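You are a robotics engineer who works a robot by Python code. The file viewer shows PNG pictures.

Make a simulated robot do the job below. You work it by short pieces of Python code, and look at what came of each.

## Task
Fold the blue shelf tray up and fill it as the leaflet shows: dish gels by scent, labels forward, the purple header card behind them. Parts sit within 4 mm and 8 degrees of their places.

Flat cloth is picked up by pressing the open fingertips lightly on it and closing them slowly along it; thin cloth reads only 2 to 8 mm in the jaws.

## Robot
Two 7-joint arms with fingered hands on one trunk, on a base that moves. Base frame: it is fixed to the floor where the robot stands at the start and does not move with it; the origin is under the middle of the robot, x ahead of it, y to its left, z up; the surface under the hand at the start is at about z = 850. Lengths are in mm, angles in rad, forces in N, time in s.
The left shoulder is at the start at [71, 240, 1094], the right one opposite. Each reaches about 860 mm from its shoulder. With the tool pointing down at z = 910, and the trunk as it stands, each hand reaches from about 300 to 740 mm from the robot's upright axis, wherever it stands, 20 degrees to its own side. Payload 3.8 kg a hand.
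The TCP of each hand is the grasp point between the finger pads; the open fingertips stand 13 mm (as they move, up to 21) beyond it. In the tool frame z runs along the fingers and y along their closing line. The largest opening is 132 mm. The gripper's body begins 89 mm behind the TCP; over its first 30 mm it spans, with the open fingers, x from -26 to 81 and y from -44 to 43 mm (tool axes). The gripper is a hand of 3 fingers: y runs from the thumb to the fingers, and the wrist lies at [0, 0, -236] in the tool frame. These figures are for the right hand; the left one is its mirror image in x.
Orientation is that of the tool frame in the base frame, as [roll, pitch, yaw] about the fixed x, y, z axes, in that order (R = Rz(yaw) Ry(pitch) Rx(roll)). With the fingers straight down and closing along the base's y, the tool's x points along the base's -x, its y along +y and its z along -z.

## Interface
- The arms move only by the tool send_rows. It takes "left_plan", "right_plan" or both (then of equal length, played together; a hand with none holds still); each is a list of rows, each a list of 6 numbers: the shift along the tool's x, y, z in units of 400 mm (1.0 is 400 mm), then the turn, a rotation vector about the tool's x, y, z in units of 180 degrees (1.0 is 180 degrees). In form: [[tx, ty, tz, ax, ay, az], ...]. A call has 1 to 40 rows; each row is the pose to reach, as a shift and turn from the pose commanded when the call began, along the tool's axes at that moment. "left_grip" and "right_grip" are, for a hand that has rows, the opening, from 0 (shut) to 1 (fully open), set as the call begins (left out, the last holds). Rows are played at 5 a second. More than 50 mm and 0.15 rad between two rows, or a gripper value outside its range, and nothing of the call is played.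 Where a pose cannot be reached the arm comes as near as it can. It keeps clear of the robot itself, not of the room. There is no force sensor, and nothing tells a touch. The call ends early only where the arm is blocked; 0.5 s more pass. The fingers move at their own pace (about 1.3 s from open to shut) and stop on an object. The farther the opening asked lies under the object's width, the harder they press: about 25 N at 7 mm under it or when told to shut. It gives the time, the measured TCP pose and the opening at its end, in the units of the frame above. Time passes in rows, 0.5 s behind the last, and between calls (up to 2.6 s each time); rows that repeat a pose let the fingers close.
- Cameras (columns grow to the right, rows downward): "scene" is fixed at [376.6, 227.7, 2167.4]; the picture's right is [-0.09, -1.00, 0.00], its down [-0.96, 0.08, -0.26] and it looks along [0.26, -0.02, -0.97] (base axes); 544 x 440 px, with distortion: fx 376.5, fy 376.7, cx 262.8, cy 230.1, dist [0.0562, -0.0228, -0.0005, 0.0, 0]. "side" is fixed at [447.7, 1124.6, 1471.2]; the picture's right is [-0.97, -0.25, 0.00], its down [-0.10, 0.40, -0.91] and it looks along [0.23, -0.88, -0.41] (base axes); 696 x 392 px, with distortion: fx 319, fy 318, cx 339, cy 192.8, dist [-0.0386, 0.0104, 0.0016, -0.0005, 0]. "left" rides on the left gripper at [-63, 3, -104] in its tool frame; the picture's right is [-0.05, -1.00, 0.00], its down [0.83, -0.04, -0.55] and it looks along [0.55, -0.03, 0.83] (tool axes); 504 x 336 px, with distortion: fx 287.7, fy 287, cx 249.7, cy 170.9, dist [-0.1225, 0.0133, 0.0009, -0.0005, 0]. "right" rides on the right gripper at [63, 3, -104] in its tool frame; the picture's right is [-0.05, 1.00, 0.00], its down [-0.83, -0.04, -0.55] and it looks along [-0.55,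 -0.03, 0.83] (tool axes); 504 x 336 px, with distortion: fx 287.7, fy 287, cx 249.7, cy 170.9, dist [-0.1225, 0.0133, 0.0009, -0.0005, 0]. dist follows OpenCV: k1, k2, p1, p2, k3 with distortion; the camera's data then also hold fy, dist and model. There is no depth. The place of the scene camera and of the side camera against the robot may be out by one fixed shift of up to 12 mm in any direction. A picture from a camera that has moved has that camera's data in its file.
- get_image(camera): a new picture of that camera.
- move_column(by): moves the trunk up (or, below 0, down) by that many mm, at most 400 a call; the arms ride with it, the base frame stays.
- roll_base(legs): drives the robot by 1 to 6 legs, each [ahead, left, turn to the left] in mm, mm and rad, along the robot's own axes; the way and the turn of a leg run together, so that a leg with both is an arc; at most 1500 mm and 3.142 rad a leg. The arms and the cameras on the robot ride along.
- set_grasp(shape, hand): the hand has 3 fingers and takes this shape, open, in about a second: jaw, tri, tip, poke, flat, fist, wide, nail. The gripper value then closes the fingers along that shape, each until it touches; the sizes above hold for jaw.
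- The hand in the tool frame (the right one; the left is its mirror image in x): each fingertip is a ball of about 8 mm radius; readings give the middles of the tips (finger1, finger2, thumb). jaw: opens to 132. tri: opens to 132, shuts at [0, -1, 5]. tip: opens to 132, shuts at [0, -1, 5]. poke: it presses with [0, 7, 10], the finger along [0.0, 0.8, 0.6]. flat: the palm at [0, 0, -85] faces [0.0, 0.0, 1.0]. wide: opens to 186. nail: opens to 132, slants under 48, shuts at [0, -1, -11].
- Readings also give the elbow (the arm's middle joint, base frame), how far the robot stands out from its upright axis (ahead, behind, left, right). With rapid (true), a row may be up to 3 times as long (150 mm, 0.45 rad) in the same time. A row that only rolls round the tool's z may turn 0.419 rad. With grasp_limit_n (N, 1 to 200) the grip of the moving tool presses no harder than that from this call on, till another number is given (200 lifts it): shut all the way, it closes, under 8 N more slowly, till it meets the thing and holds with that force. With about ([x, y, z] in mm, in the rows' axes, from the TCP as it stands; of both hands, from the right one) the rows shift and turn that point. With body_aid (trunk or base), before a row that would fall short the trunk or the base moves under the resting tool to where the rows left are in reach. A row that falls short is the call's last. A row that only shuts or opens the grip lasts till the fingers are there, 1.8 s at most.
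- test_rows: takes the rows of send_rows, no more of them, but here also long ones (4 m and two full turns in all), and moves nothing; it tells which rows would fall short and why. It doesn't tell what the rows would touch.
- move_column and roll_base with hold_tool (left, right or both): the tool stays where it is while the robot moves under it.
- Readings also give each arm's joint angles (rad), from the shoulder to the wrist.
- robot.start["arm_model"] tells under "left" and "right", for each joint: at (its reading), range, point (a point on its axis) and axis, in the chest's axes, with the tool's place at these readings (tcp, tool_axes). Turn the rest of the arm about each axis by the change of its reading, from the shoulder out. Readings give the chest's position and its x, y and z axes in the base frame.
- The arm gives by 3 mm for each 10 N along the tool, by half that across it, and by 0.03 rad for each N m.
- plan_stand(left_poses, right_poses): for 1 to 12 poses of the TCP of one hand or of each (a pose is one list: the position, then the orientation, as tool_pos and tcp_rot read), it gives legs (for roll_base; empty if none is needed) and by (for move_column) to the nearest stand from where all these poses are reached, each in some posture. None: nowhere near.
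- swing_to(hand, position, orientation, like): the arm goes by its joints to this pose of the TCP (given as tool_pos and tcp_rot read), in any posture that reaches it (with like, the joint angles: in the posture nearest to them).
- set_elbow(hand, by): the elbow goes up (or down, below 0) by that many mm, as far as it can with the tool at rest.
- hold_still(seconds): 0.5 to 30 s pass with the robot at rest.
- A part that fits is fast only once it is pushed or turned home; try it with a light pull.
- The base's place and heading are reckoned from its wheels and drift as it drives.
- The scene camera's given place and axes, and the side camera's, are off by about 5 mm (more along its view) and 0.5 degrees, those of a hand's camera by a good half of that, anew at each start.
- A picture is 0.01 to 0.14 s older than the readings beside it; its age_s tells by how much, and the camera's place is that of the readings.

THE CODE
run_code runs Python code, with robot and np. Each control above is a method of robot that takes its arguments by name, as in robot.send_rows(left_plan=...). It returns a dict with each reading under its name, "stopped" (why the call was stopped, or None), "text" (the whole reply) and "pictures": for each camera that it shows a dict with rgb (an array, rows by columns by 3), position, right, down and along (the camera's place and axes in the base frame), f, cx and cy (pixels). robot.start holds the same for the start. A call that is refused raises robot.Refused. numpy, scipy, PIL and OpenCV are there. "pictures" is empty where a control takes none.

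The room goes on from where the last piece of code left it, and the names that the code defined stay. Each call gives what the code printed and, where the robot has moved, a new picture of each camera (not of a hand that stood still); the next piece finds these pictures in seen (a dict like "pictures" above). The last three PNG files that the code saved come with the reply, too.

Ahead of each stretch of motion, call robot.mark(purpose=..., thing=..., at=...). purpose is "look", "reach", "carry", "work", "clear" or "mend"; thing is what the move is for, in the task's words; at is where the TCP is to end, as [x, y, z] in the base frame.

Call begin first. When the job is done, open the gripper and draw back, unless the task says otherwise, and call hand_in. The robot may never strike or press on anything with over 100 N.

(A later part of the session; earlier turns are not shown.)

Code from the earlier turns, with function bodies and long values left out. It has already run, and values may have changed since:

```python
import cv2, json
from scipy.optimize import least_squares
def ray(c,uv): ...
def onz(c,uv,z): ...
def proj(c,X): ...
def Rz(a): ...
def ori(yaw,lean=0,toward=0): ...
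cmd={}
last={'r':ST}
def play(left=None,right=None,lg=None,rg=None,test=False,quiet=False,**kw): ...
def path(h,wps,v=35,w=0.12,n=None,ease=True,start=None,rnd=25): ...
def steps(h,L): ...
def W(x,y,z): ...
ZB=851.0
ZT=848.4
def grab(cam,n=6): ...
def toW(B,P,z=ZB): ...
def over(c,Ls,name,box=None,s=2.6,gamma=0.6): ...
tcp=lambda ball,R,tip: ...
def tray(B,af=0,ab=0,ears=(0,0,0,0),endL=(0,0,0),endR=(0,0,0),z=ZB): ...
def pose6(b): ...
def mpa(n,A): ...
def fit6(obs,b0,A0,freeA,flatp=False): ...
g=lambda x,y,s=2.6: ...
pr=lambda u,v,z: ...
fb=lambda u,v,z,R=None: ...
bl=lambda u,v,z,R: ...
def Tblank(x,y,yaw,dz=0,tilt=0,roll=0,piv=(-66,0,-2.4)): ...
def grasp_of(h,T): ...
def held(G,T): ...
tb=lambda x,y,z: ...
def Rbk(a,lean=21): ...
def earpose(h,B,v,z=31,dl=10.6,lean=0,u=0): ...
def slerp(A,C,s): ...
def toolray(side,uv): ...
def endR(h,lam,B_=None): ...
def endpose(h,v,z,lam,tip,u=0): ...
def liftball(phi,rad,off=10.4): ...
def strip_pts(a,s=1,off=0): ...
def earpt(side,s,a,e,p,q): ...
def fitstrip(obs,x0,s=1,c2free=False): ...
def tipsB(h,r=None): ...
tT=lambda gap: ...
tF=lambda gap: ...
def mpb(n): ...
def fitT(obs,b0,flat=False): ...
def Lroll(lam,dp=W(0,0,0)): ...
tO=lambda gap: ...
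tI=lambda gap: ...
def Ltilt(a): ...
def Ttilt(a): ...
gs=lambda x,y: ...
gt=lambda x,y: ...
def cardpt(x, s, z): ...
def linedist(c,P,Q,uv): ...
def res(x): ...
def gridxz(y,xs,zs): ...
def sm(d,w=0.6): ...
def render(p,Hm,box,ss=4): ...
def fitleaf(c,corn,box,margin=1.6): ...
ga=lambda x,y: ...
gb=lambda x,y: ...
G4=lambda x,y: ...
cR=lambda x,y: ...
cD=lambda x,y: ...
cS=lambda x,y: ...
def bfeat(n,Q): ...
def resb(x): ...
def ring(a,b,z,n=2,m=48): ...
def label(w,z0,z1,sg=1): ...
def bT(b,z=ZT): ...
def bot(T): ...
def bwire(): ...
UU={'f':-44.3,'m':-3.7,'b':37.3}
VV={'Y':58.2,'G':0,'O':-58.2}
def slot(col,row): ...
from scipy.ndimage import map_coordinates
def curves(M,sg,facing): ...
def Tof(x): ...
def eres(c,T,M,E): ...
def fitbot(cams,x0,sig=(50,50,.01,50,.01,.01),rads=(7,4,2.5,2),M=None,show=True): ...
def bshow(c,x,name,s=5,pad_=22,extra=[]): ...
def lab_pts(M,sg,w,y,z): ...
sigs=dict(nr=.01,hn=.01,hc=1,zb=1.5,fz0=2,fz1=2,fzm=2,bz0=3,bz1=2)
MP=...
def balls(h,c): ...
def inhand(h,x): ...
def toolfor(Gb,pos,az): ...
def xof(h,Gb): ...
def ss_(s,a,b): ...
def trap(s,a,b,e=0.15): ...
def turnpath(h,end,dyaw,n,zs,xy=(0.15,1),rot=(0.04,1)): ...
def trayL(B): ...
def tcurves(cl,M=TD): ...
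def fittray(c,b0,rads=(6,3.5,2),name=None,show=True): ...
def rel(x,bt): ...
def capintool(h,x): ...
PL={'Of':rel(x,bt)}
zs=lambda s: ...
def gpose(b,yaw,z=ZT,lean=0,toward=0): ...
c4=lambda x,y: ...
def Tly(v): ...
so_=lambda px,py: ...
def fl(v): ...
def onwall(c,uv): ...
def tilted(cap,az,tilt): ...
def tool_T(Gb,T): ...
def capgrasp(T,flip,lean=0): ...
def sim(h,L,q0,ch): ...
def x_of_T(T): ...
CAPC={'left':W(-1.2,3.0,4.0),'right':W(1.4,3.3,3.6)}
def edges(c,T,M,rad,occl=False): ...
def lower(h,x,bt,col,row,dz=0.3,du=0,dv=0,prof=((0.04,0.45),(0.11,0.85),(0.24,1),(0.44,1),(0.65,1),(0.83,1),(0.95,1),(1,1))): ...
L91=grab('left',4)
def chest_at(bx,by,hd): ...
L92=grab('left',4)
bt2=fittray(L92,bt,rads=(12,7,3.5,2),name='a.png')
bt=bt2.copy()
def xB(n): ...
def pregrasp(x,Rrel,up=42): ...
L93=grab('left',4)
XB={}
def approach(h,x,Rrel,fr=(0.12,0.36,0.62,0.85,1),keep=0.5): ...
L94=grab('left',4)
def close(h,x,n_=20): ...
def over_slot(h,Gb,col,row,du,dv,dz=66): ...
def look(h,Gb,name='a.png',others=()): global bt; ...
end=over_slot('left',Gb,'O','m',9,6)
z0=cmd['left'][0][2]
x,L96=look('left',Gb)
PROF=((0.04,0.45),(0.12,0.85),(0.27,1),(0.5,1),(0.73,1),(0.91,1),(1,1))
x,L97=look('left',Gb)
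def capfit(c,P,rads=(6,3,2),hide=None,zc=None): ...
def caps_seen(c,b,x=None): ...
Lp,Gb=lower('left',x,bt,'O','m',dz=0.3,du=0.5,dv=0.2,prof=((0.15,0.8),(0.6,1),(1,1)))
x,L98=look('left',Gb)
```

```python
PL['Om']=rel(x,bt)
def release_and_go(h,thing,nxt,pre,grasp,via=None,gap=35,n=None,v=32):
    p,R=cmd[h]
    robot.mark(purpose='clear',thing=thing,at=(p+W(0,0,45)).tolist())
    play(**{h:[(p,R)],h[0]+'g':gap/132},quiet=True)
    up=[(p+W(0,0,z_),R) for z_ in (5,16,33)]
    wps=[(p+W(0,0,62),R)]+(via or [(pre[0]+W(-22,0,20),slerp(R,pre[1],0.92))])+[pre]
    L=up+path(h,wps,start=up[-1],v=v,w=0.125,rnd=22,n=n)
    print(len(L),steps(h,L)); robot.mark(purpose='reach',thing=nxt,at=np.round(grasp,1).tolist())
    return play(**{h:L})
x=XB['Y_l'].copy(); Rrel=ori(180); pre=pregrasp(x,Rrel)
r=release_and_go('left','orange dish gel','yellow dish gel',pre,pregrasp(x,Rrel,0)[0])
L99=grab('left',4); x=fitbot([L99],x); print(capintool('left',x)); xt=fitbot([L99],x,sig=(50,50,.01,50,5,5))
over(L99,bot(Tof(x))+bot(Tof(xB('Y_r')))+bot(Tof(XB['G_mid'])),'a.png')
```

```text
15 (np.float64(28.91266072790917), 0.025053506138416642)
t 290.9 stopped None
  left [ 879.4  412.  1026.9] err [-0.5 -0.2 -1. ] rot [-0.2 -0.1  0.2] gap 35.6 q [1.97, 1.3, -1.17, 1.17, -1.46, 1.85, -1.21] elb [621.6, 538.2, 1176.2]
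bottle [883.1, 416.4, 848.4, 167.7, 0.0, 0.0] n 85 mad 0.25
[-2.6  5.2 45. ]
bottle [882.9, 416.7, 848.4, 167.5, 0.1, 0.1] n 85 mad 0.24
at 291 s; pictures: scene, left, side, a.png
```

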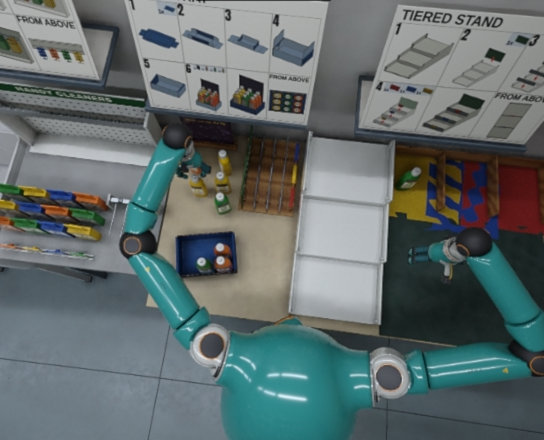

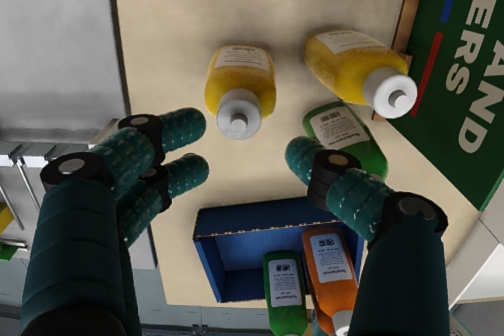

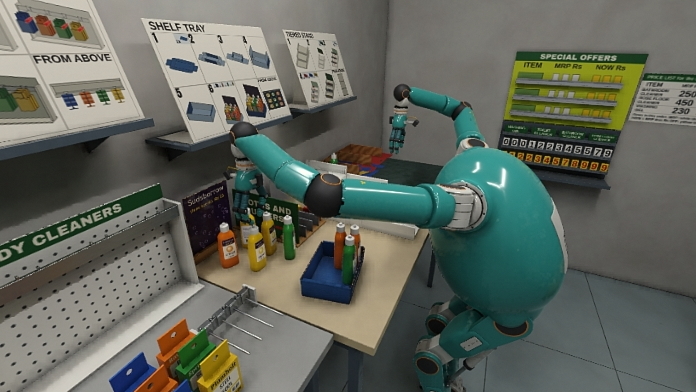

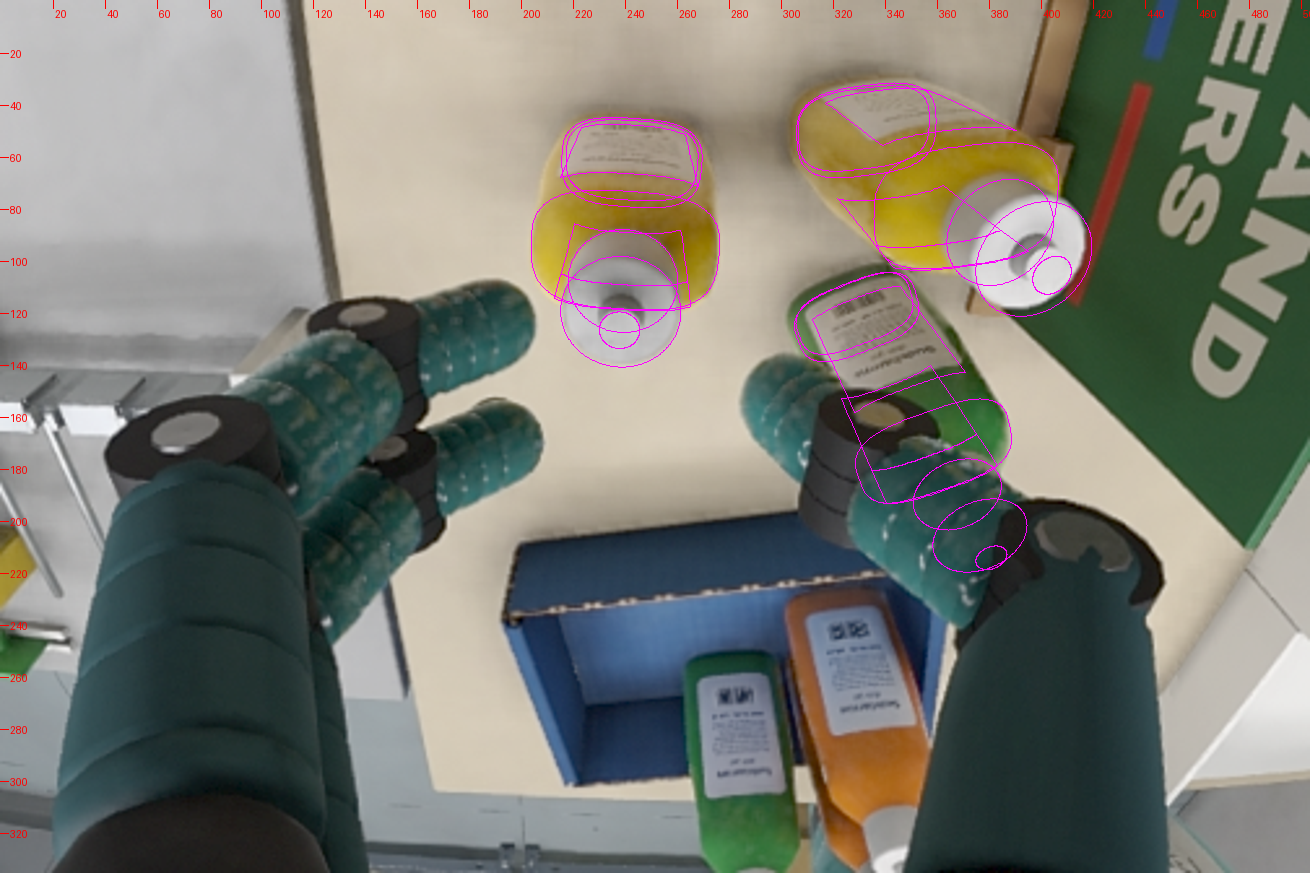

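```python
XB['Y_r']=fitbot([L99],xB('Y_r'),rads=(5,3,2,2))
def take(h,x,Rrel,gap=50):
    play(**{h:approach(h,x,Rrel),h[0]+'g':gap/132},quiet=True)
    c=grab(h,3); x1=fitbot([c],x); e=capintool(h,x1)-CAPC[h]; print('off before closing',np.round(e,1))
    assert np.abs(e[:2]).max()<3.2 and abs(e[2])<3.5
    x2,c2_=close(h,x1); assert 14<last['r'][h+'_finger_gap']<20.5
    return x2,c,c2_
x,La,Lb=take('left',x,Rrel)
Gb=inhand('left',x); end=over_slot('left',Gb,'Y','f',8,12); z0=cmd['left'][0][2]
robot.mark(purpose='carry',thing='yellow dish gel',at=over_slot('left',Gb,'Y','f',0,0,0)[0].tolist())
p0,R0=cmd['left']
Lp=path('left',[(p0+W(-2,0,35),R0),(W(825,440,end[0][2]),slerp(R0,end[1],0.5)),(end[0]+W(100,3,0),end[1]),end],v=27,rnd=25)
print(len(Lp),steps('left',Lp),[np.round(p[0]).tolist() for p in Lp])
r=play(left=Lp)
x,L100=look('left',Gb); caps_seen(L100,bt,x)
```

```text
bottle [884.8, 331.4, 848.4, 179.7, 0.0, 0.0] n 85 mad 0.25
sideways [0.8 1.9 0. ] along 42.0 turn [ 0.2  0.1 -0.9]
bottle [882.5, 416.6, 848.4, 167.9, 0.0, -0.0] n 84 mad 0.25
off before closing [0.  0.2 0.6]
bottle [882.7, 416.2, 848.6, 167.7, 0.2, -0.0] n 85 mad 0.24
gap 15.9 cap [-2.1  2.4  3.9]
15 (np.float64(25.125860785503203), 0.038078264466984466) [[880.0, 414.0, 996.0], [876.0, 416.0, 1014.0], [863.0, 422.0, 1031.0], [843.0, 431.0, 1043.0], [822.0, 440.0, 1052.0], [799.0, 447.0, 1054.0], [775.0, 454.0, 1054.0], [751.0, 460.0, 1054.0], [726.0, 467.0, 1054.0], [702.0, 471.0, 1054.0], [677.0, 472.0, 1054.0], [652.0, 471.0, 1054.0], [627.0, 471.0, 1054.0], [611.0, 470.0, 1054.0], [605.0, 470.0, 1054.0]]
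t 297.5 stopped None
  left [ 606.6  472.2 1054.4] err [ 1.2  2.3 -0. ] rot [ 0.2 -0.1 -0.1] gap 16.4 q [1.96, 2.12, -1.06, 2.22, -1.01, 1.79, -0.7] elb [405.0, 675.3, 1207.1]
bottle [608.3, 471.6, 916.5, 180.0, -0.2, -0.0] n 84 mad 0.36
tray [641.5, 402.2, 1.0] n 35 {1: (8, -0.1), 2: (7, -0.3), 3: (8, -0.0), 5: (1, 0.0), 6: (3, 0.0), 7: (4, 0.3), 8: (4, 0.5)}
in tray [-31.9  69.9  65.5  -1. ]
  cap Of off [0.3 2. ] n 40 mad 0.25
  cap Gf off [1.9 1. ] n 40 mad 0.24
  cap Om off [-0.2  0.6] n 40 mad 0.25
at 298 s; pictures: scene, left, side, a.png
```

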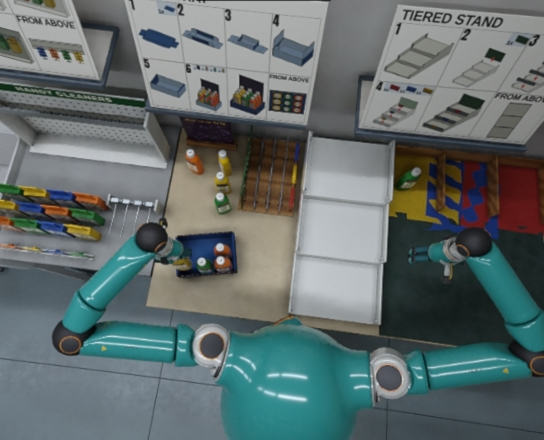

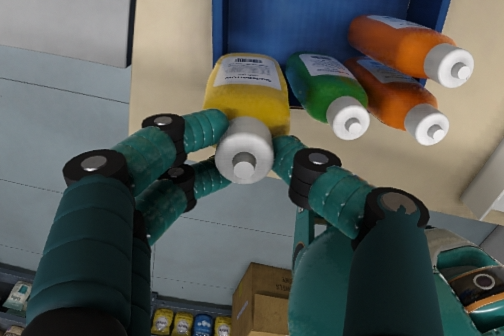

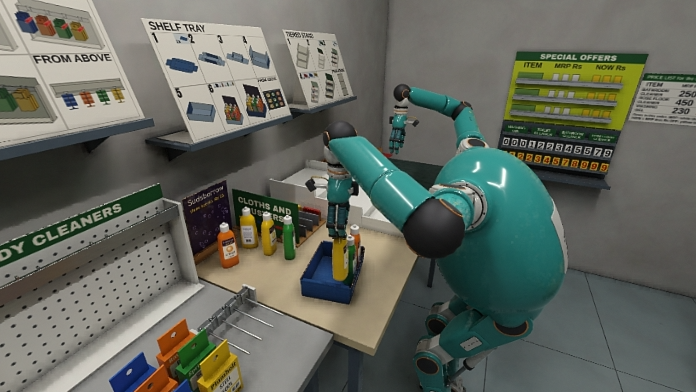

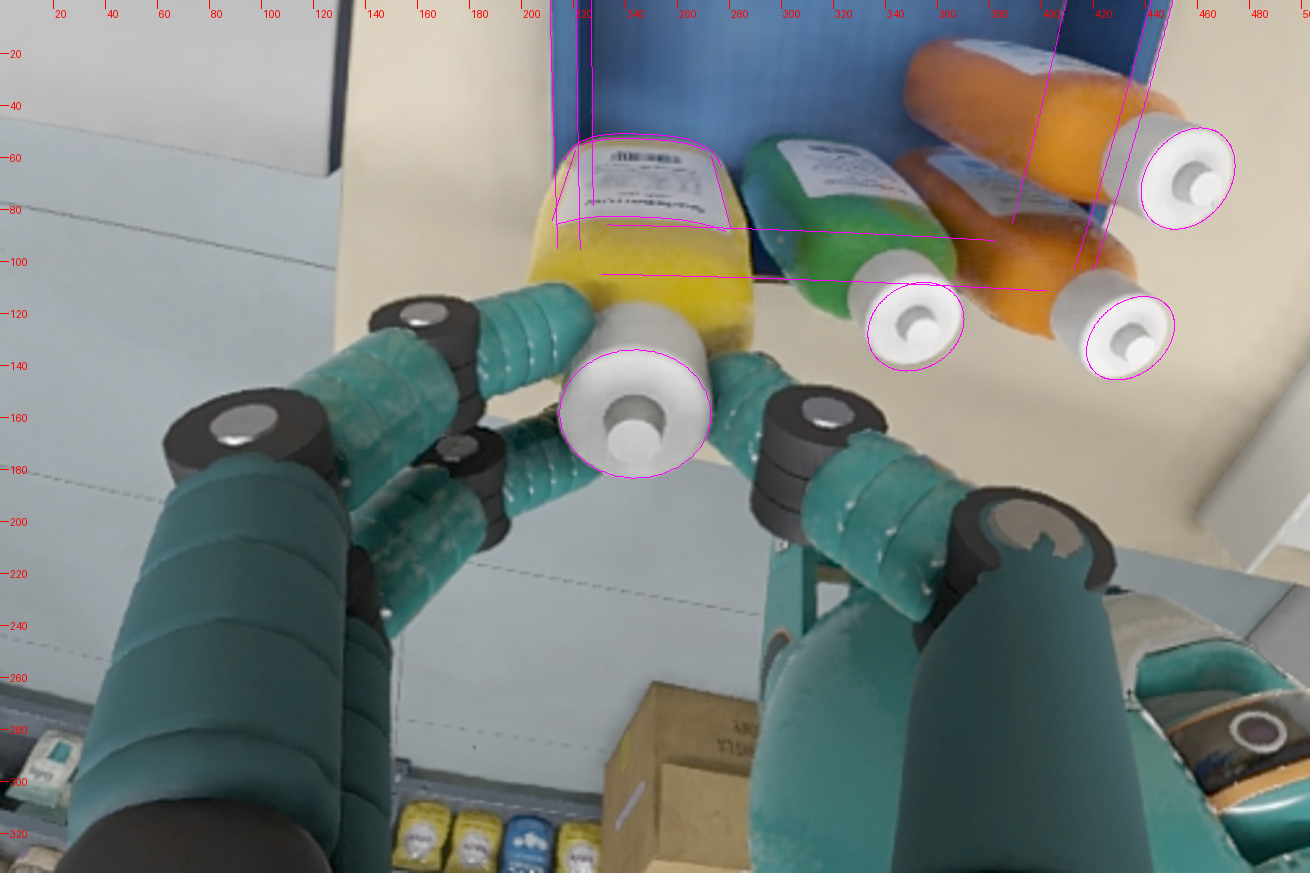

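```python
TYAW=-0.2
def tray_by_caps(c,b,x=None):
    hide=None
    if x is not None:
        T=Tof(x); hide=cv2.convexHull(proj(c,T[0]+np.vstack([ring(12.5,12.5,141.7),ring(12.5,12.5,124)])@T[1].T).astype('f4'))
    o={}
    for k in PL:
        P=toW(b,(*PL[k][:2],1))+W(0,0,0)
        d_=P+W(0,0,141)-c['position']
        if d_@c['along']<0.6*np.linalg.norm(d_): continue
        f_=capfit(c,P,hide=hide)
        if f_ and f_[2]<0.6 and f_[1]>=18: o[k]=f_[0][:2]-(Rz(TYAW)@W(*PL[k][:2],0))[:2]
    print('  tray by caps',{k:np.round(v_,1).tolist() for k,v_ in o.items()})
    return np.r_[np.mean(list(o.values()),0),TYAW] if o else None
def look(h,Gb,name='a.png'):
    global bt
    c=grab(h,4); x=fitbot([c],xof(h,Gb),sig=(50,50,.7,50,5,5)); be=fittray(c,bt); bc=tray_by_caps(c,bt,x)
    bt=bc if bc is not None else np.r_[be[:2],TYAW]
    print('in tray: by caps',rel(x,bt),'by edges',rel(x,be))
    Ls=[toW(bt,L) for L in tcurves(Rz(-bt[2])@(c['position']-W(bt[0],bt[1],ZB)))]
    T=Tof(x); sg,fa,_=edges(c,T,MP,2); Ls+=[T[0]+C@T[1].T for C in curves(MP,sg,fa)]
    for k in PL: Ls.append(toW(bt,(*PL[k][:2],1))+ring(12.1,12.1,141.7))
    over(c,Ls,name); return x,c
bt=tray_by_caps(L100,bt,x); print(bt,rel(x,bt))
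Lp,Gb=lower('left',x,bt,'Y','f',dz=6.5,du=0.5,dv=0,prof=((0.02,0.4),(0.08,0.8),(0.2,1),(0.42,1),(0.68,1),(0.9,1),(1,1)))
r=play(left=Lp)
x,L101=look('left',Gb)
```

```text
tray by caps {'Of': [642.9, 403.3], 'Gf': [643.3, 402.3], 'Om': [642.5, 402.8]}
[642.9 402.8  -0.2] [-34.8  68.7  65.5   0.2]
shift [ -8.9 -10.9 -59. ] turn [ 0.2  0.  -0.2]
t 299.4 stopped None
  left [595.4 457.8 996.2] err [-1.2 -1.2  0.7] rot [-0.1 -0.   0.1] gap 16.4 q [1.86, 2.16, -1.15, 2.37, -1.09, 1.6, -0.67] elb [395.4, 678.1, 1214.0]
bottle [595.6, 457.4, 860.7, 179.7, -0.7, 1.4] n 85 mad 0.02
tray [642.9, 401.3, 0.0] n 39 {1: (9, -0.0), 2: (12, -0.2), 3: (12, 0.2), 6: (1, -1.3), 7: (2, -0.4), 8: (3, 0.5)}
  tray by caps {'Of': [642.2, 401.4], 'Gf': [642.7, 401.3]}
in tray: by caps [-47.1  55.9   9.7  -0.1] by edges [-47.3  56.2   9.7  -0.3]
at 299 s; pictures: scene, left, side, a.png
```

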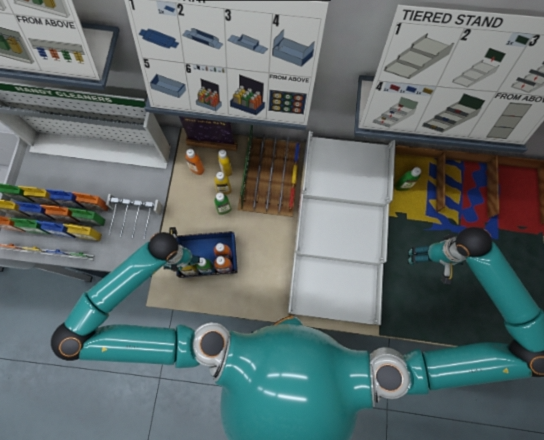

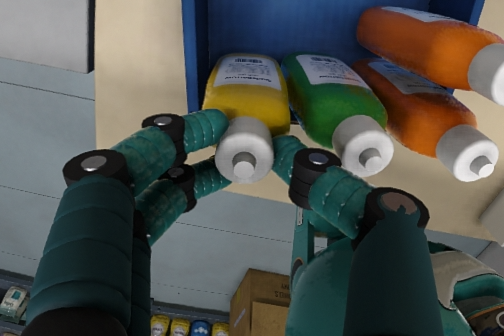

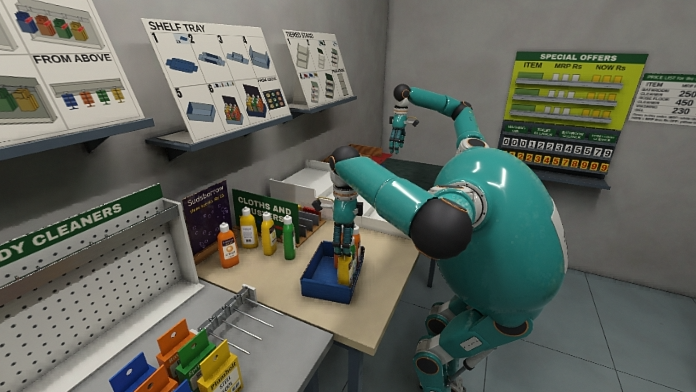

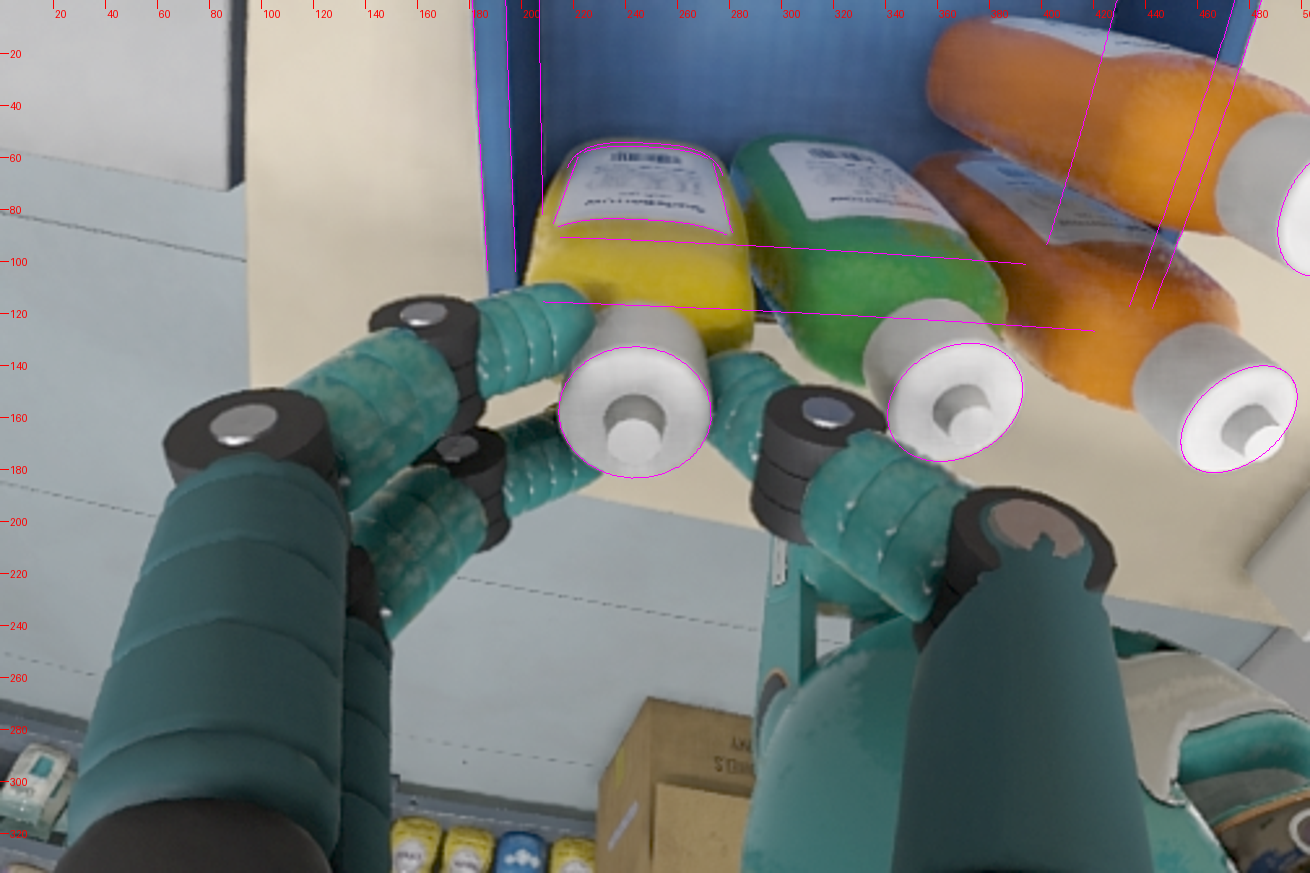

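```python
MPR=dict(MP); MPL=dict(MP)
dataL=[[[L94],np.array([814.2,433.5,ZT,241.7,0,0])],[[La],np.array([882.5,416.6,ZT,167.9,0,0])],[[L93],np.array([813.2,432.7,ZT,242.4,0,0])],[[L99],np.array([883.1,416.4,ZT,167.7,0,0])],[[L99],XB['Y_r'].copy()],[[L93],XB['G_mid'].copy()],[[L93],XB['Y_back'].copy()],[[L93],XB['Y_l'].copy()],[[L91],np.array([601.7,402.6,852,177.7,0,0])]]
def tune(M,data,rads=(2.5,2,2)):
    keys=list(M); M=dict(M); mi=np.array([M[k] for k in keys])
    for rad in rads:
        Es=[[edges(c,Tof(x),M,rad) for c in cams] for cams,x in data]
        def f(v):
            M_=dict(zip(keys,v[:len(keys)])); e=[]
            for i,(cams,x) in enumerate(data):
                a=v[len(keys)+3*i:][:3]; T=Tof([a[0],a[1],x[2],a[2],0,0]); e+=[eres(c,T,M_,E) for c,E in zip(cams,Es[i])]
            return np.r_[np.concatenate(e),(v[:len(keys)]-mi)/np.array([sigs.get(k,1.) for k in keys])]
        s=least_squares(f,np.r_[[M[k] for k in keys],np.concatenate([x[[0,1,3]] for _,x in data])],loss='soft_l1',f_scale=0.5); M=dict(zip(keys,s.x))
        for i in range(len(data)): data[i][1][[0,1,3]]=s.x[len(keys)+3*i:][:3]
    print({k:float(round(v,1)) for k,v in M.items()},np.median(abs(s.fun))); return M
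MPL=tune(MPL,dataL); MP=MPL
for c,x0 in dataL[:4]: fitbot(c,x0,sig=(50,50,.05,50,5,5))
xa=fitbot([Lb],dataL[1][1],sig=(50,50,.05,50,5,5))
for nm_,c,zz in (('100',L100,916.5),('101',L101,858.3)):
    for sz in (0.05,3):
        xx=fitbot([c],np.r_[(x if c is L101 else np.array([608.3,471.6,0,180,0,0]))[:2],zz,180,0,0],sig=(50,50,sz,50,5,5))
print(rel(fitbot([L101],np.r_[x[:2],858.3,180,0,0],sig=(50,50,.05,50,5,5)),bt))
```

```text
{'fw': 17.9, 'fz0': 35.0, 'fz1': 104.0, 'fzm': 82.7, 'bw': 19.0, 'bz0': 23.2, 'bz1': 92.2, 'hd': 17.7, 'dr': 2.8, 'cr': 12.0, 'hc': 142.9, 'nr': 4.0, 'hn': 149.8, 'a': 25.0, 'b': 15.5, 'zb': 1.6, 'tp': 0.9, 'tw': 0.1} 0.22872652249399206
bottle [814.5, 434.3, 848.4, 241.6, 0.1, 0.0] n 85 mad 0.23
bottle [883.4, 416.6, 848.4, 167.6, 0.0, -0.2] n 84 mad 0.23
bottle [813.1, 433.3, 848.4, 241.9, 0.0, 0.2] n 85 mad 0.04
bottle [883.6, 416.5, 848.4, 167.6, 0.1, -0.0] n 85 mad 0.24
bottle [883.4, 416.1, 848.4, 167.6, 0.2, -0.1] n 85 mad 0.22
bottle [609.0, 470.3, 916.5, 179.1, -0.7, -0.1] n 82 mad 0.39
bottle [609.1, 469.6, 916.7, 179.4, -1.1, -0.0] n 82 mad 0.40
bottle [596.1, 457.3, 858.3, 179.7, -0.8, 0.9] n 85 mad 0.23
bottle [596.2, 457.4, 860.5, 179.6, -0.7, 1.4] n 85 mad 0.06
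bottle [596.1, 457.3, 858.3, 179.7, -0.8, 0.9] n 85 mad 0.23
[-46.5  55.8   7.3  -0.1]
at 299 s; pictures: none, as the robot has not moved
```

```python
def subpix(v,ts,rad,log=False):
    g=np.linalg.norm(np.gradient(np.log(v+15) if log else v,axis=0),axis=1)*4; j=(g*np.exp(-.5*(ts/rad/1.1)**2)).argmax()
    for _ in range(6):
        k=max(0,j-2)+g[max(0,j-2):j+3].argmax()
        if k==j: break
        j=k
    if j<2 or j>len(ts)-3: return None,0
    w=np.maximum(g-0.6*g[j],0)*(abs(ts-ts[j])<1.6); return (w*ts).sum()/w.sum(),g[j]
def prof(img,uv,n,ts):
    p=(uv+ts[:,None]*n).astype('f4'); return cv2.remap(img,p[:,0][None],p[:,1][None],cv2.INTER_CUBIC)[0]
def edges(c,T,M,rad,occl=False):
    img=cv2.GaussianBlur(c['rgb'].astype('f4'),(0,0),0.6); cl=T[1].T@(c['position']-T[0]); sg=1 if cl[0]>0 else -1; fa=np.arctan2(cl[1]*0.7,cl[0])
    steep=np.degrees(np.arctan2(np.hypot(cl[0],cl[1]),cl[2]))<22
    out=[]; ts=np.arange(-rad-.5,rad+.51,0.25); CC=curves(M,sg,fa)
    for k,C in enumerate(CC):
        if steep and k==len(CC)-2: continue
        uv=proj(c,T[0]+C@T[1].T); tg=np.gradient(uv,axis=0); nn=np.c_[-tg[:,1],tg[:,0]]; nn/=np.linalg.norm(nn,axis=1)[:,None]+1e-9
        for i in range(len(C)):
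            if not(3<uv[i,0]<c['rgb'].shape[1]-4 and 3<uv[i,1]<c['rgb'].shape[0]-4): continue
            v=prof(img,uv[i],nn[i],ts)
            if ((v[:,1]>v[:,0]*1.35)&(v[:,2]>v[:,0]*1.3)&(v[:,2]>0.8*v[:,1])).all(): continue
            t_,g_=subpix(v,ts,rad)
            if g_<7: continue
            out.append((k,i,uv[i]+t_*nn[i],nn[i]))
    return sg,fa,out
MPL=tune(MPL,dataL); MP=MPL
for c,x0 in dataL[:4]: fitbot(c,x0,sig=(50,50,.05,50,5,5))
xa=fitbot([Lb],dataL[1][1],sig=(50,50,.05,50,5,5))
for c,x0 in ((L100,[608.3,471.6,916.5,180,0,0]),(L101,[596,457.3,858.3,180,0,0])):
    for sz in (0.05,3): xx=fitbot([c],x0,sig=(50,50,sz,50,5,5))
x=fitbot([L101],[596,457.3,858.3,180,0,0],sig=(50,50,.05,50,5,5)); print(rel(x,bt))
bshow(L101,x,'a.png',s=7); bshow(L100,fitbot([L100],[608.3,471.6,916.5,180,0,0],sig=(50,50,.05,50,5,5)),'b.png',s=7)
```

```text
{'fw': 17.6, 'fz0': 34.9, 'fz1': 104.8, 'fzm': 83.0, 'bw': 18.9, 'bz0': 23.7, 'bz1': 92.9, 'hd': 17.5, 'dr': 2.7, 'cr': 11.9, 'hc': 143.5, 'nr': 4.0, 'hn': 149.8, 'a': 24.8, 'b': 15.3, 'zb': 2.6, 'tp': 0.8, 'tw': 0.1} 0.17128772244853863
bottle [814.6, 434.6, 848.4, 241.7, 0.1, 0.1] n 85 mad 0.14
bottle [883.7, 416.7, 848.4, 167.4, 0.1, -0.1] n 85 mad 0.22
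bottle [813.2, 433.6, 848.4, 241.9, 0.0, 0.2] n 85 mad 0.10
bottle [884.0, 416.5, 848.4, 167.5, 0.1, -0.0] n 85 mad 0.16
bottle [883.6, 416.1, 848.4, 167.4, 0.2, -0.1] n 85 mad 0.19
bottle [609.4, 470.4, 916.5, 179.0, -0.7, -0.1] n 82 mad 0.55
bottle [609.5, 470.2, 915.7, 178.8, -0.8, -0.3] n 79 mad 0.43
bottle [596.4, 457.3, 858.3, 179.6, -0.8, 1.0] n 85 mad 0.30
bottle [596.4, 457.3, 860.1, 179.6, -0.8, 1.3] n 85 mad 0.15
bottle [596.4, 457.3, 858.3, 179.6, -0.8, 1.0] n 85 mad 0.30
[-46.3  55.8   7.3  -0.2]
bottle [609.4, 470.4, 916.5, 179.0, -0.7, -0.1] n 82 mad 0.55
at 299 s; pictures: a.png, b.png
```

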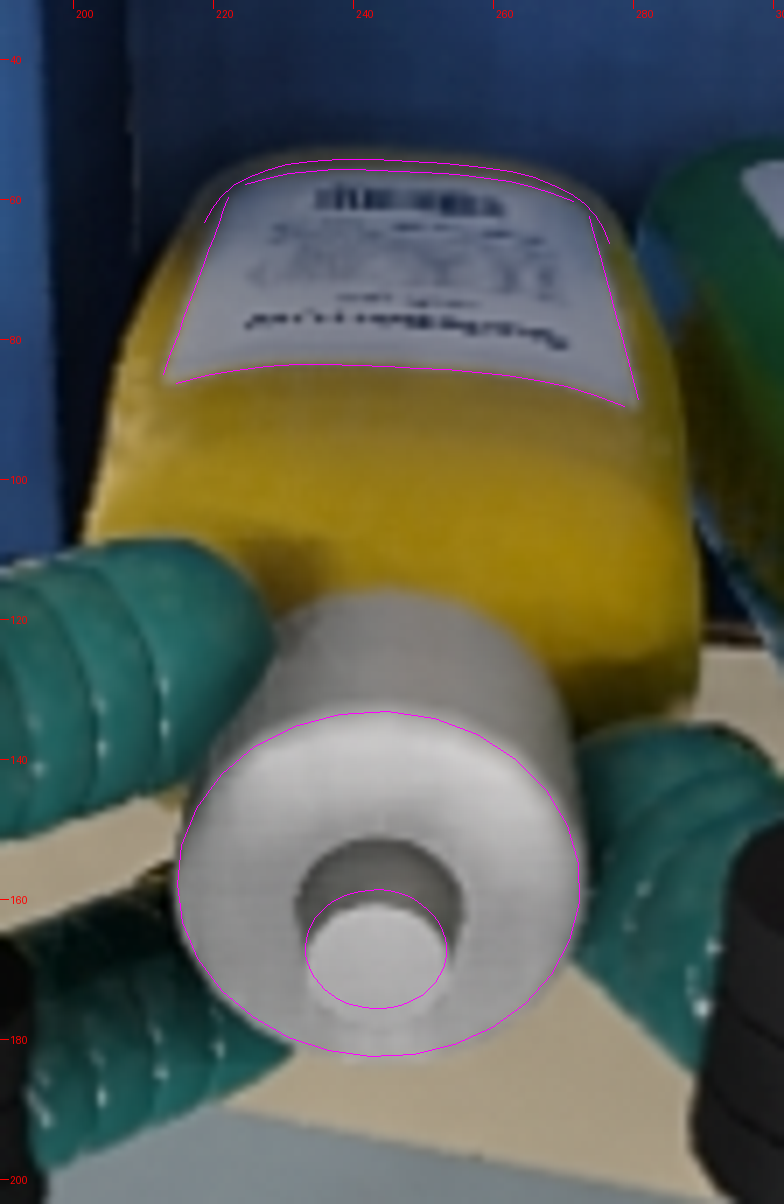

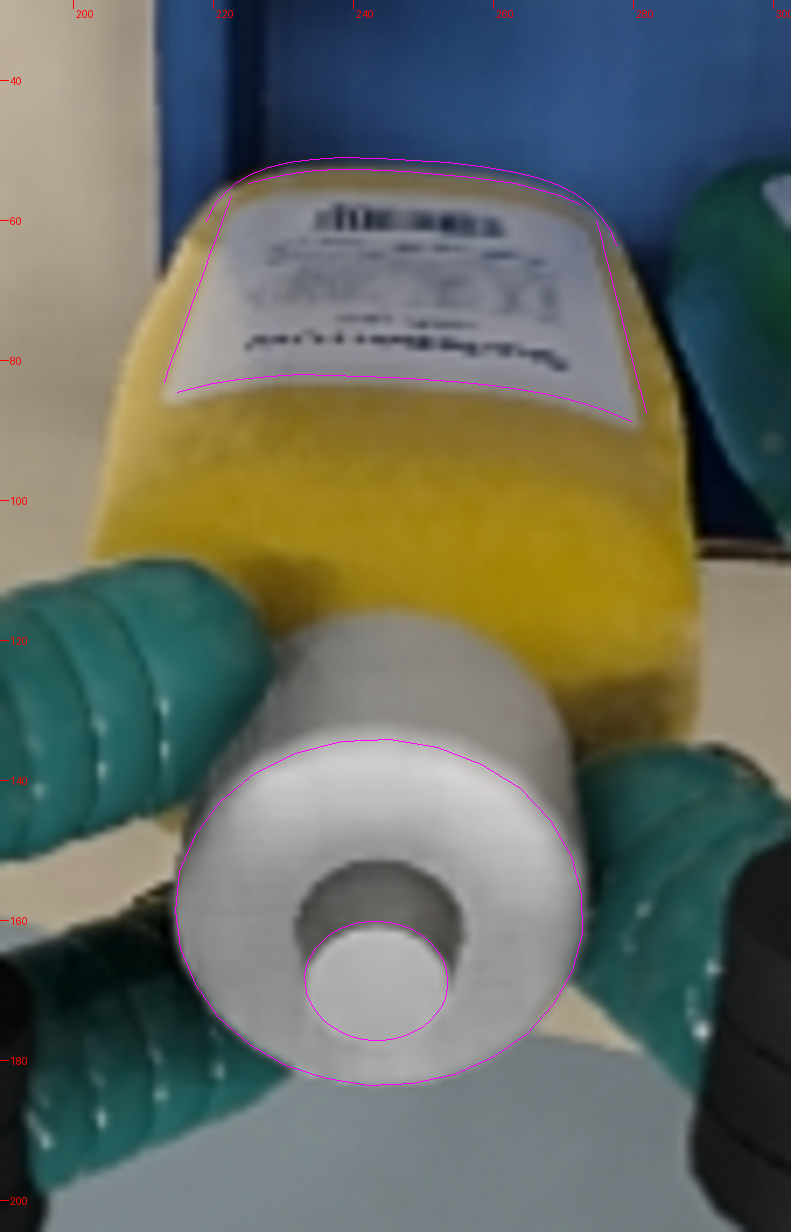

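```python
def subpix(v,ts,rad,log=False,pol=0):
    g=np.linalg.norm(np.gradient(np.log(v+15) if log else v,axis=0),axis=1)*4
    if pol:
        m=v[:,:2].max(1); kk=(m-v[:,2])/(m+v[:,2]+10); g=g*(pol*np.gradient(kk)>0.002)
    j=(g*np.exp(-.5*(ts/rad/1.1)**2)).argmax()
    for _ in range(6):
        k=max(0,j-2)+g[max(0,j-2):j+3].argmax()
        if k==j: break
        j=k
    if j<2 or j>len(ts)-3 or g[j]<=0: return None,0
    w=np.maximum(g-0.6*g[j],0)*(abs(ts-ts[j])<1.6); return (w*ts).sum()/w.sum(),g[j]
def edges(c,T,M,rad,occl=False):
    img=cv2.GaussianBlur(c['rgb'].astype('f4'),(0,0),0.6); cl=T[1].T@(c['position']-T[0]); sg=1 if cl[0]>0 else -1; fa=np.arctan2(cl[1]*0.7,cl[0])
    steep=np.degrees(np.arctan2(np.hypot(cl[0],cl[1]),cl[2]))<22
    out=[]; ts=np.arange(-rad-.5,rad+.51,0.25); CC=curves(M,sg,fa); cen=proj(c,T[0]+T[1]@W(sg*M['hd'],0,62))
    for k,C in enumerate(CC):
        if steep and k==len(CC)-2: continue
        uv=proj(c,T[0]+C@T[1].T); tg=np.gradient(uv,axis=0); nn=np.c_[-tg[:,1],tg[:,0]]; nn/=np.linalg.norm(nn,axis=1)[:,None]+1e-9
        m=len(C)//2; pol=np.sign((uv[m]-cen)@nn[m]) if k<4 else 0
        for i in range(len(C)):
            if not(3<uv[i,0]<c['rgb'].shape[1]-4 and 3<uv[i,1]<c['rgb'].shape[0]-4): continue
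            v=prof(img,uv[i],nn[i],ts)
            if ((v[:,1]>v[:,0]*1.35)&(v[:,2]>v[:,0]*1.3)&(v[:,2]>0.8*v[:,1])).all(): continue
            t_,g_=subpix(v,ts,rad,pol=pol)
            if g_<6: continue
            out.append((k,i,uv[i]+t_*nn[i],nn[i]))
    return sg,fa,out
fitbot([L100],[608.3,471.6,916.5,180,0,0],sig=(50,50,.05,50,5,5))
x=fitbot([L101],[596,457.3,858.6,180,0,0],sig=(50,50,.05,50,5,5)); print(rel(x,bt))
Lp,Gb=lower('left',x,bt,'Y','f',dz=0.5,du=0,dv=0,prof=((0.12,0.7),(0.55,1),(1,1)))
r=play(left=Lp)
x,L102=look('left',Gb)
```

```text
bottle [606.7, 470.9, 916.5, 179.5, -0.5, 1.1] n 82 mad 0.11
bottle [596.4, 457.4, 858.6, 179.6, -0.7, 1.0] n 85 mad 0.26
[-46.3  55.8   7.6  -0.2]
shift [-0.4  0.6 -7.2] turn [ 0.7 -1.   0.2]
t 300.4 stopped None
  left [596.8 459.3 988.2] err [ 0.7 -0.3 -0.1] rot [-0.  -0.  -0.1] gap 16.4 q [1.85, 2.17, -1.15, 2.4, -1.13, 1.57, -0.66] elb [391.7, 675.3, 1211.8]
bottle [599.5, 460.0, 851.8, 179.5, 0.1, 0.4] n 85 mad 0.15
tray [639.6, 401.7, 0.1] n 40 {1: (9, 0.0), 2: (11, -0.2), 3: (11, 0.0), 6: (2, -0.8), 7: (2, 0.1), 8: (4, 0.8), 9: (1, 0.0)}
  tray by caps {'Of': [643.5, 402.2], 'Gf': [643.8, 401.8]}
in tray: by caps [-44.4  57.9   0.8  -0.3] by edges [-40.   58.4   0.8  -0.6]
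at 300 s; pictures: scene, left, side, a.png
```

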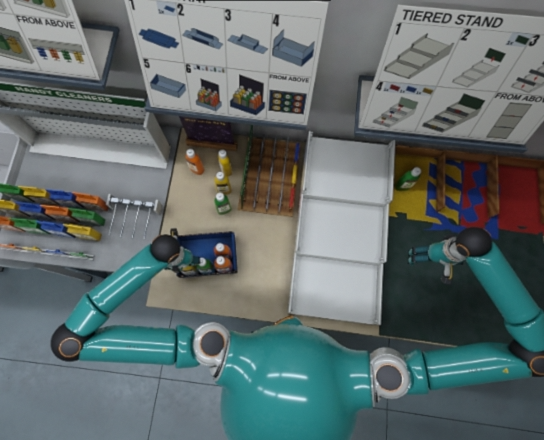

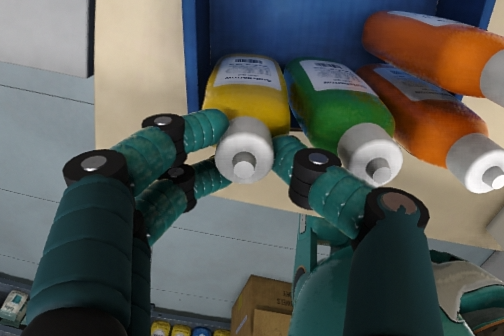

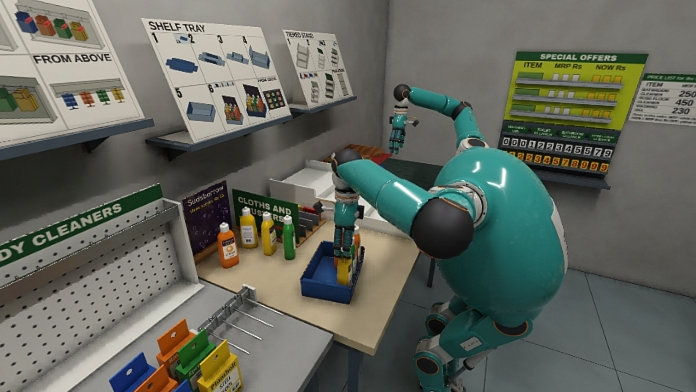

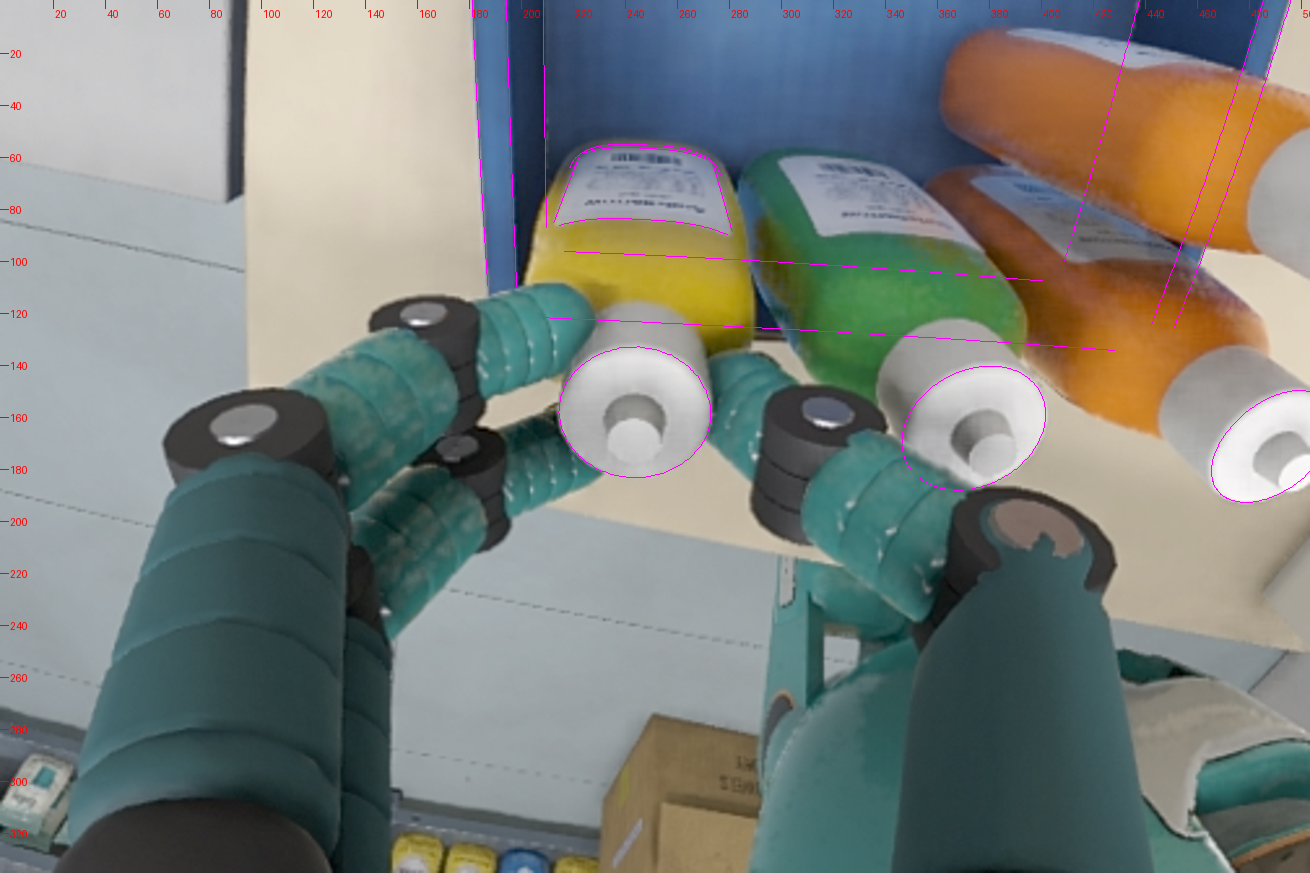

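```python
PL['Yf']=rel(x,bt)
x=XB['G_mid'].copy(); x[:2]+=[2,0.7]; Rrel=ori(180); pre=pregrasp(x,Rrel)
r=release_and_go('left','yellow dish gel','green dish gel',pre,pregrasp(x,Rrel,0)[0])
L103=grab('left',4); x=fitbot([L103],x); print(capintool('left',x))
over(L103,bot(Tof(x))+[toW(bt,(*PL[k][:2],1))+ring(12.1,12.1,141.7) for k in PL],'a.png')
```

```text
14 (np.float64(31.75019293418268), 0.03524810639549204)
t 304.9 stopped None
  left [ 811.4  333.6 1030.1] err [0.1 1.1 2.2] rot [-0.1  0.1 -0. ] gap 34.8 q [1.97, 1.33, -1.14, 1.54, -1.36, 1.83, -0.37] elb [617.8, 546.3, 1185.3]
bottle [809.8, 336.5, 848.4, 195.8, 0.0, 0.0] n 85 mad 0.12
[ 0.7  3.3 48.2]
at 305 s; pictures: scene, left, side, a.png
```

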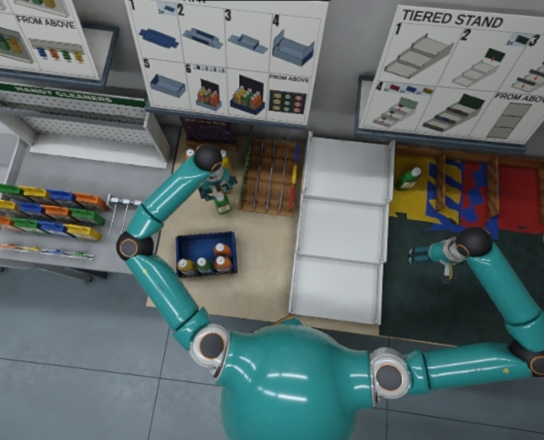

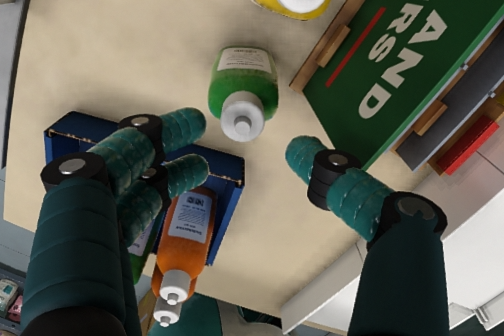

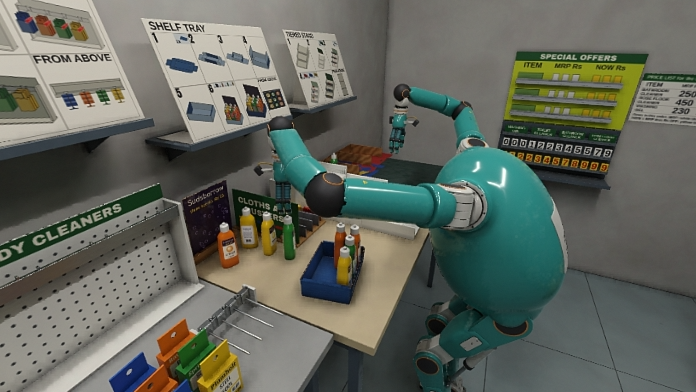

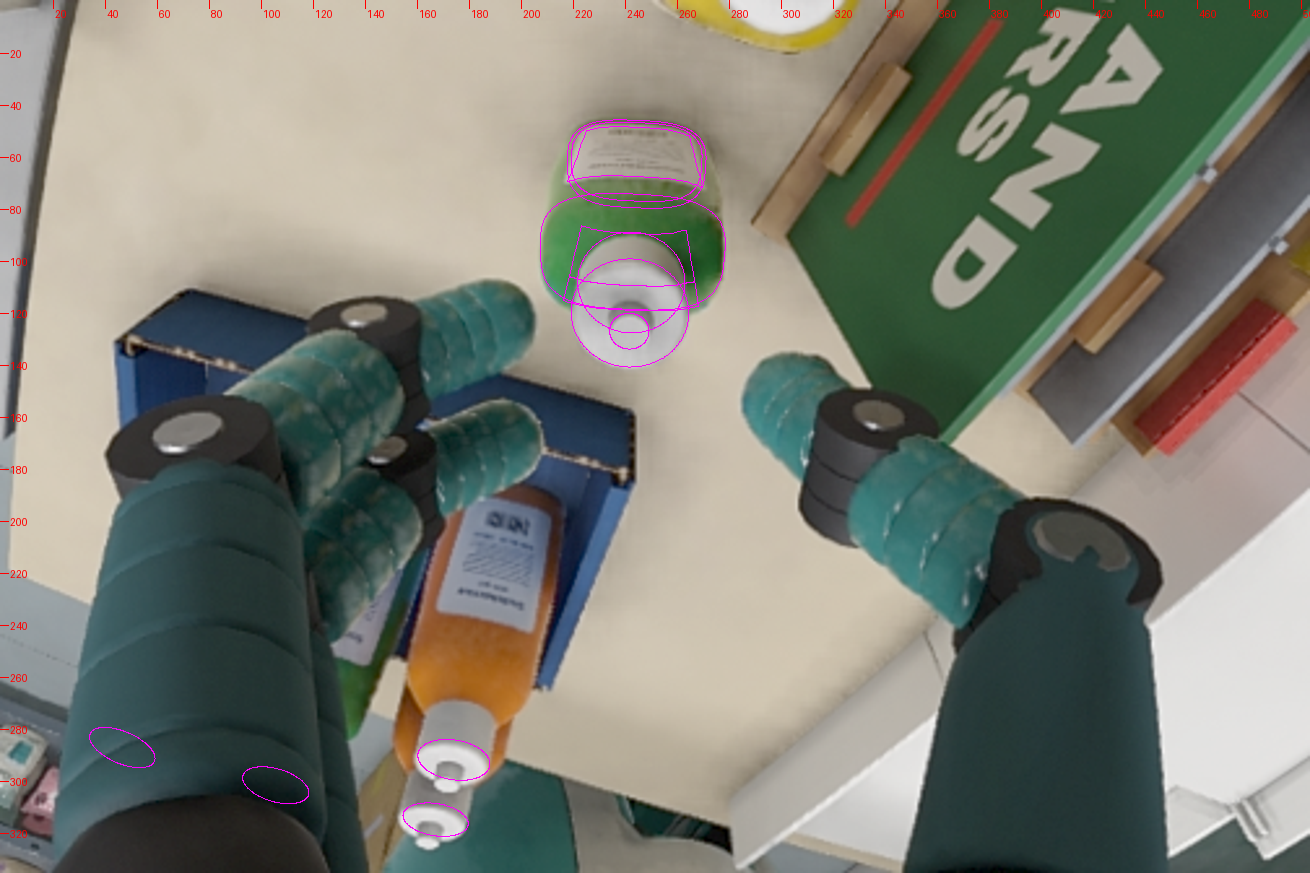

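```python
gb=onz(L103,g(790,235),ZT+8); gb2=onz(L103,g(945,30),ZT+8); gd=(gb2-gb)/np.linalg.norm(gb2-gb); gn=W(-gd[1],gd[0],0)
o_,d_=ray(L103,g(945,440)); top=o_+d_*((gb-o_)@gn)/(d_@gn); print(np.round(gb),np.round(gb2),np.round(top),'cap to card',(x[:3]-gb)@gn)
assert (x[:3]-gb)@gn>62
x,La,Lb=take('left',x,Rrel,gap=48)
Gb=inhand('left',x); end=over_slot('left',Gb,'G','m',10,9)
robot.mark(purpose='carry',thing='green dish gel',at=over_slot('left',Gb,'G','m',0,0,0)[0].tolist())
p0,R0=cmd['left']
Lp=path('left',[(p0+W(-1,2,40),R0),(W(780,372,end[0][2]),slerp(R0,end[1],0.5)),(end[0]+W(60,3,0),end[1]),end],v=25,rnd=25)
print(len(Lp),steps('left',Lp),[np.round(p[0]).tolist() for p in Lp])
r=play(left=Lp)
x,L104=look('left',Gb)
```

```text
[804. 272. 856.] [891. 251. 856.] [ 814.  270. 1013.] cap to card 63.519276847498894
sideways [-2.6 -0.   0. ] along 43.6 turn [ 0.1 -0.1  0.2]
bottle [811.0, 335.8, 848.4, 195.8, 0.0, 0.0] n 85 mad 0.26
off before closing [-0.6 -1.1 -0.6]
bottle [811.2, 335.8, 847.9, 195.7, -0.1, 0.4] n 85 mad 0.14
gap 17.6 cap [-4.4  2.7  2. ]
12 (np.float64(23.654600176962905), 0.05480852809557045) [[808.0, 333.0, 994.0], [807.0, 335.0, 1012.0], [801.0, 344.0, 1030.0], [789.0, 359.0, 1043.0], [774.0, 373.0, 1050.0], [755.0, 385.0, 1053.0], [734.0, 397.0, 1053.0], [712.0, 406.0, 1053.0], [690.0, 410.0, 1053.0], [666.0, 409.0, 1053.0], [651.0, 409.0, 1053.0], [646.0, 408.0, 1053.0]]
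t 311.0 stopped None
  left [ 645.9  409.4 1052.8] err [0.3 1.1 0.3] rot [-0.2  0.3 -0.2] gap 16.0 q [1.87, 1.85, -0.94, 2.16, -1.06, 1.8, -0.49] elb [488.0, 648.2, 1204.6]
bottle [647.4, 408.8, 918.3, 179.6, -1.8, 0.7] n 76 mad 0.30
tray [643.6, 402.5, -0.1] n 79 {0: (16, 0.2), 1: (16, -0.0), 2: (16, -0.1), 5: (10, -0.4), 6: (10, -0.0), 7: (11, 0.2)}
  tray by caps {'Om': [641.4, 402.1]}
in tray: by caps [ 6.   6.7 67.3 -0.2] by edges [ 3.8  6.3 67.3 -0.4]
at 311 s; pictures: scene, left, side, a.png
```

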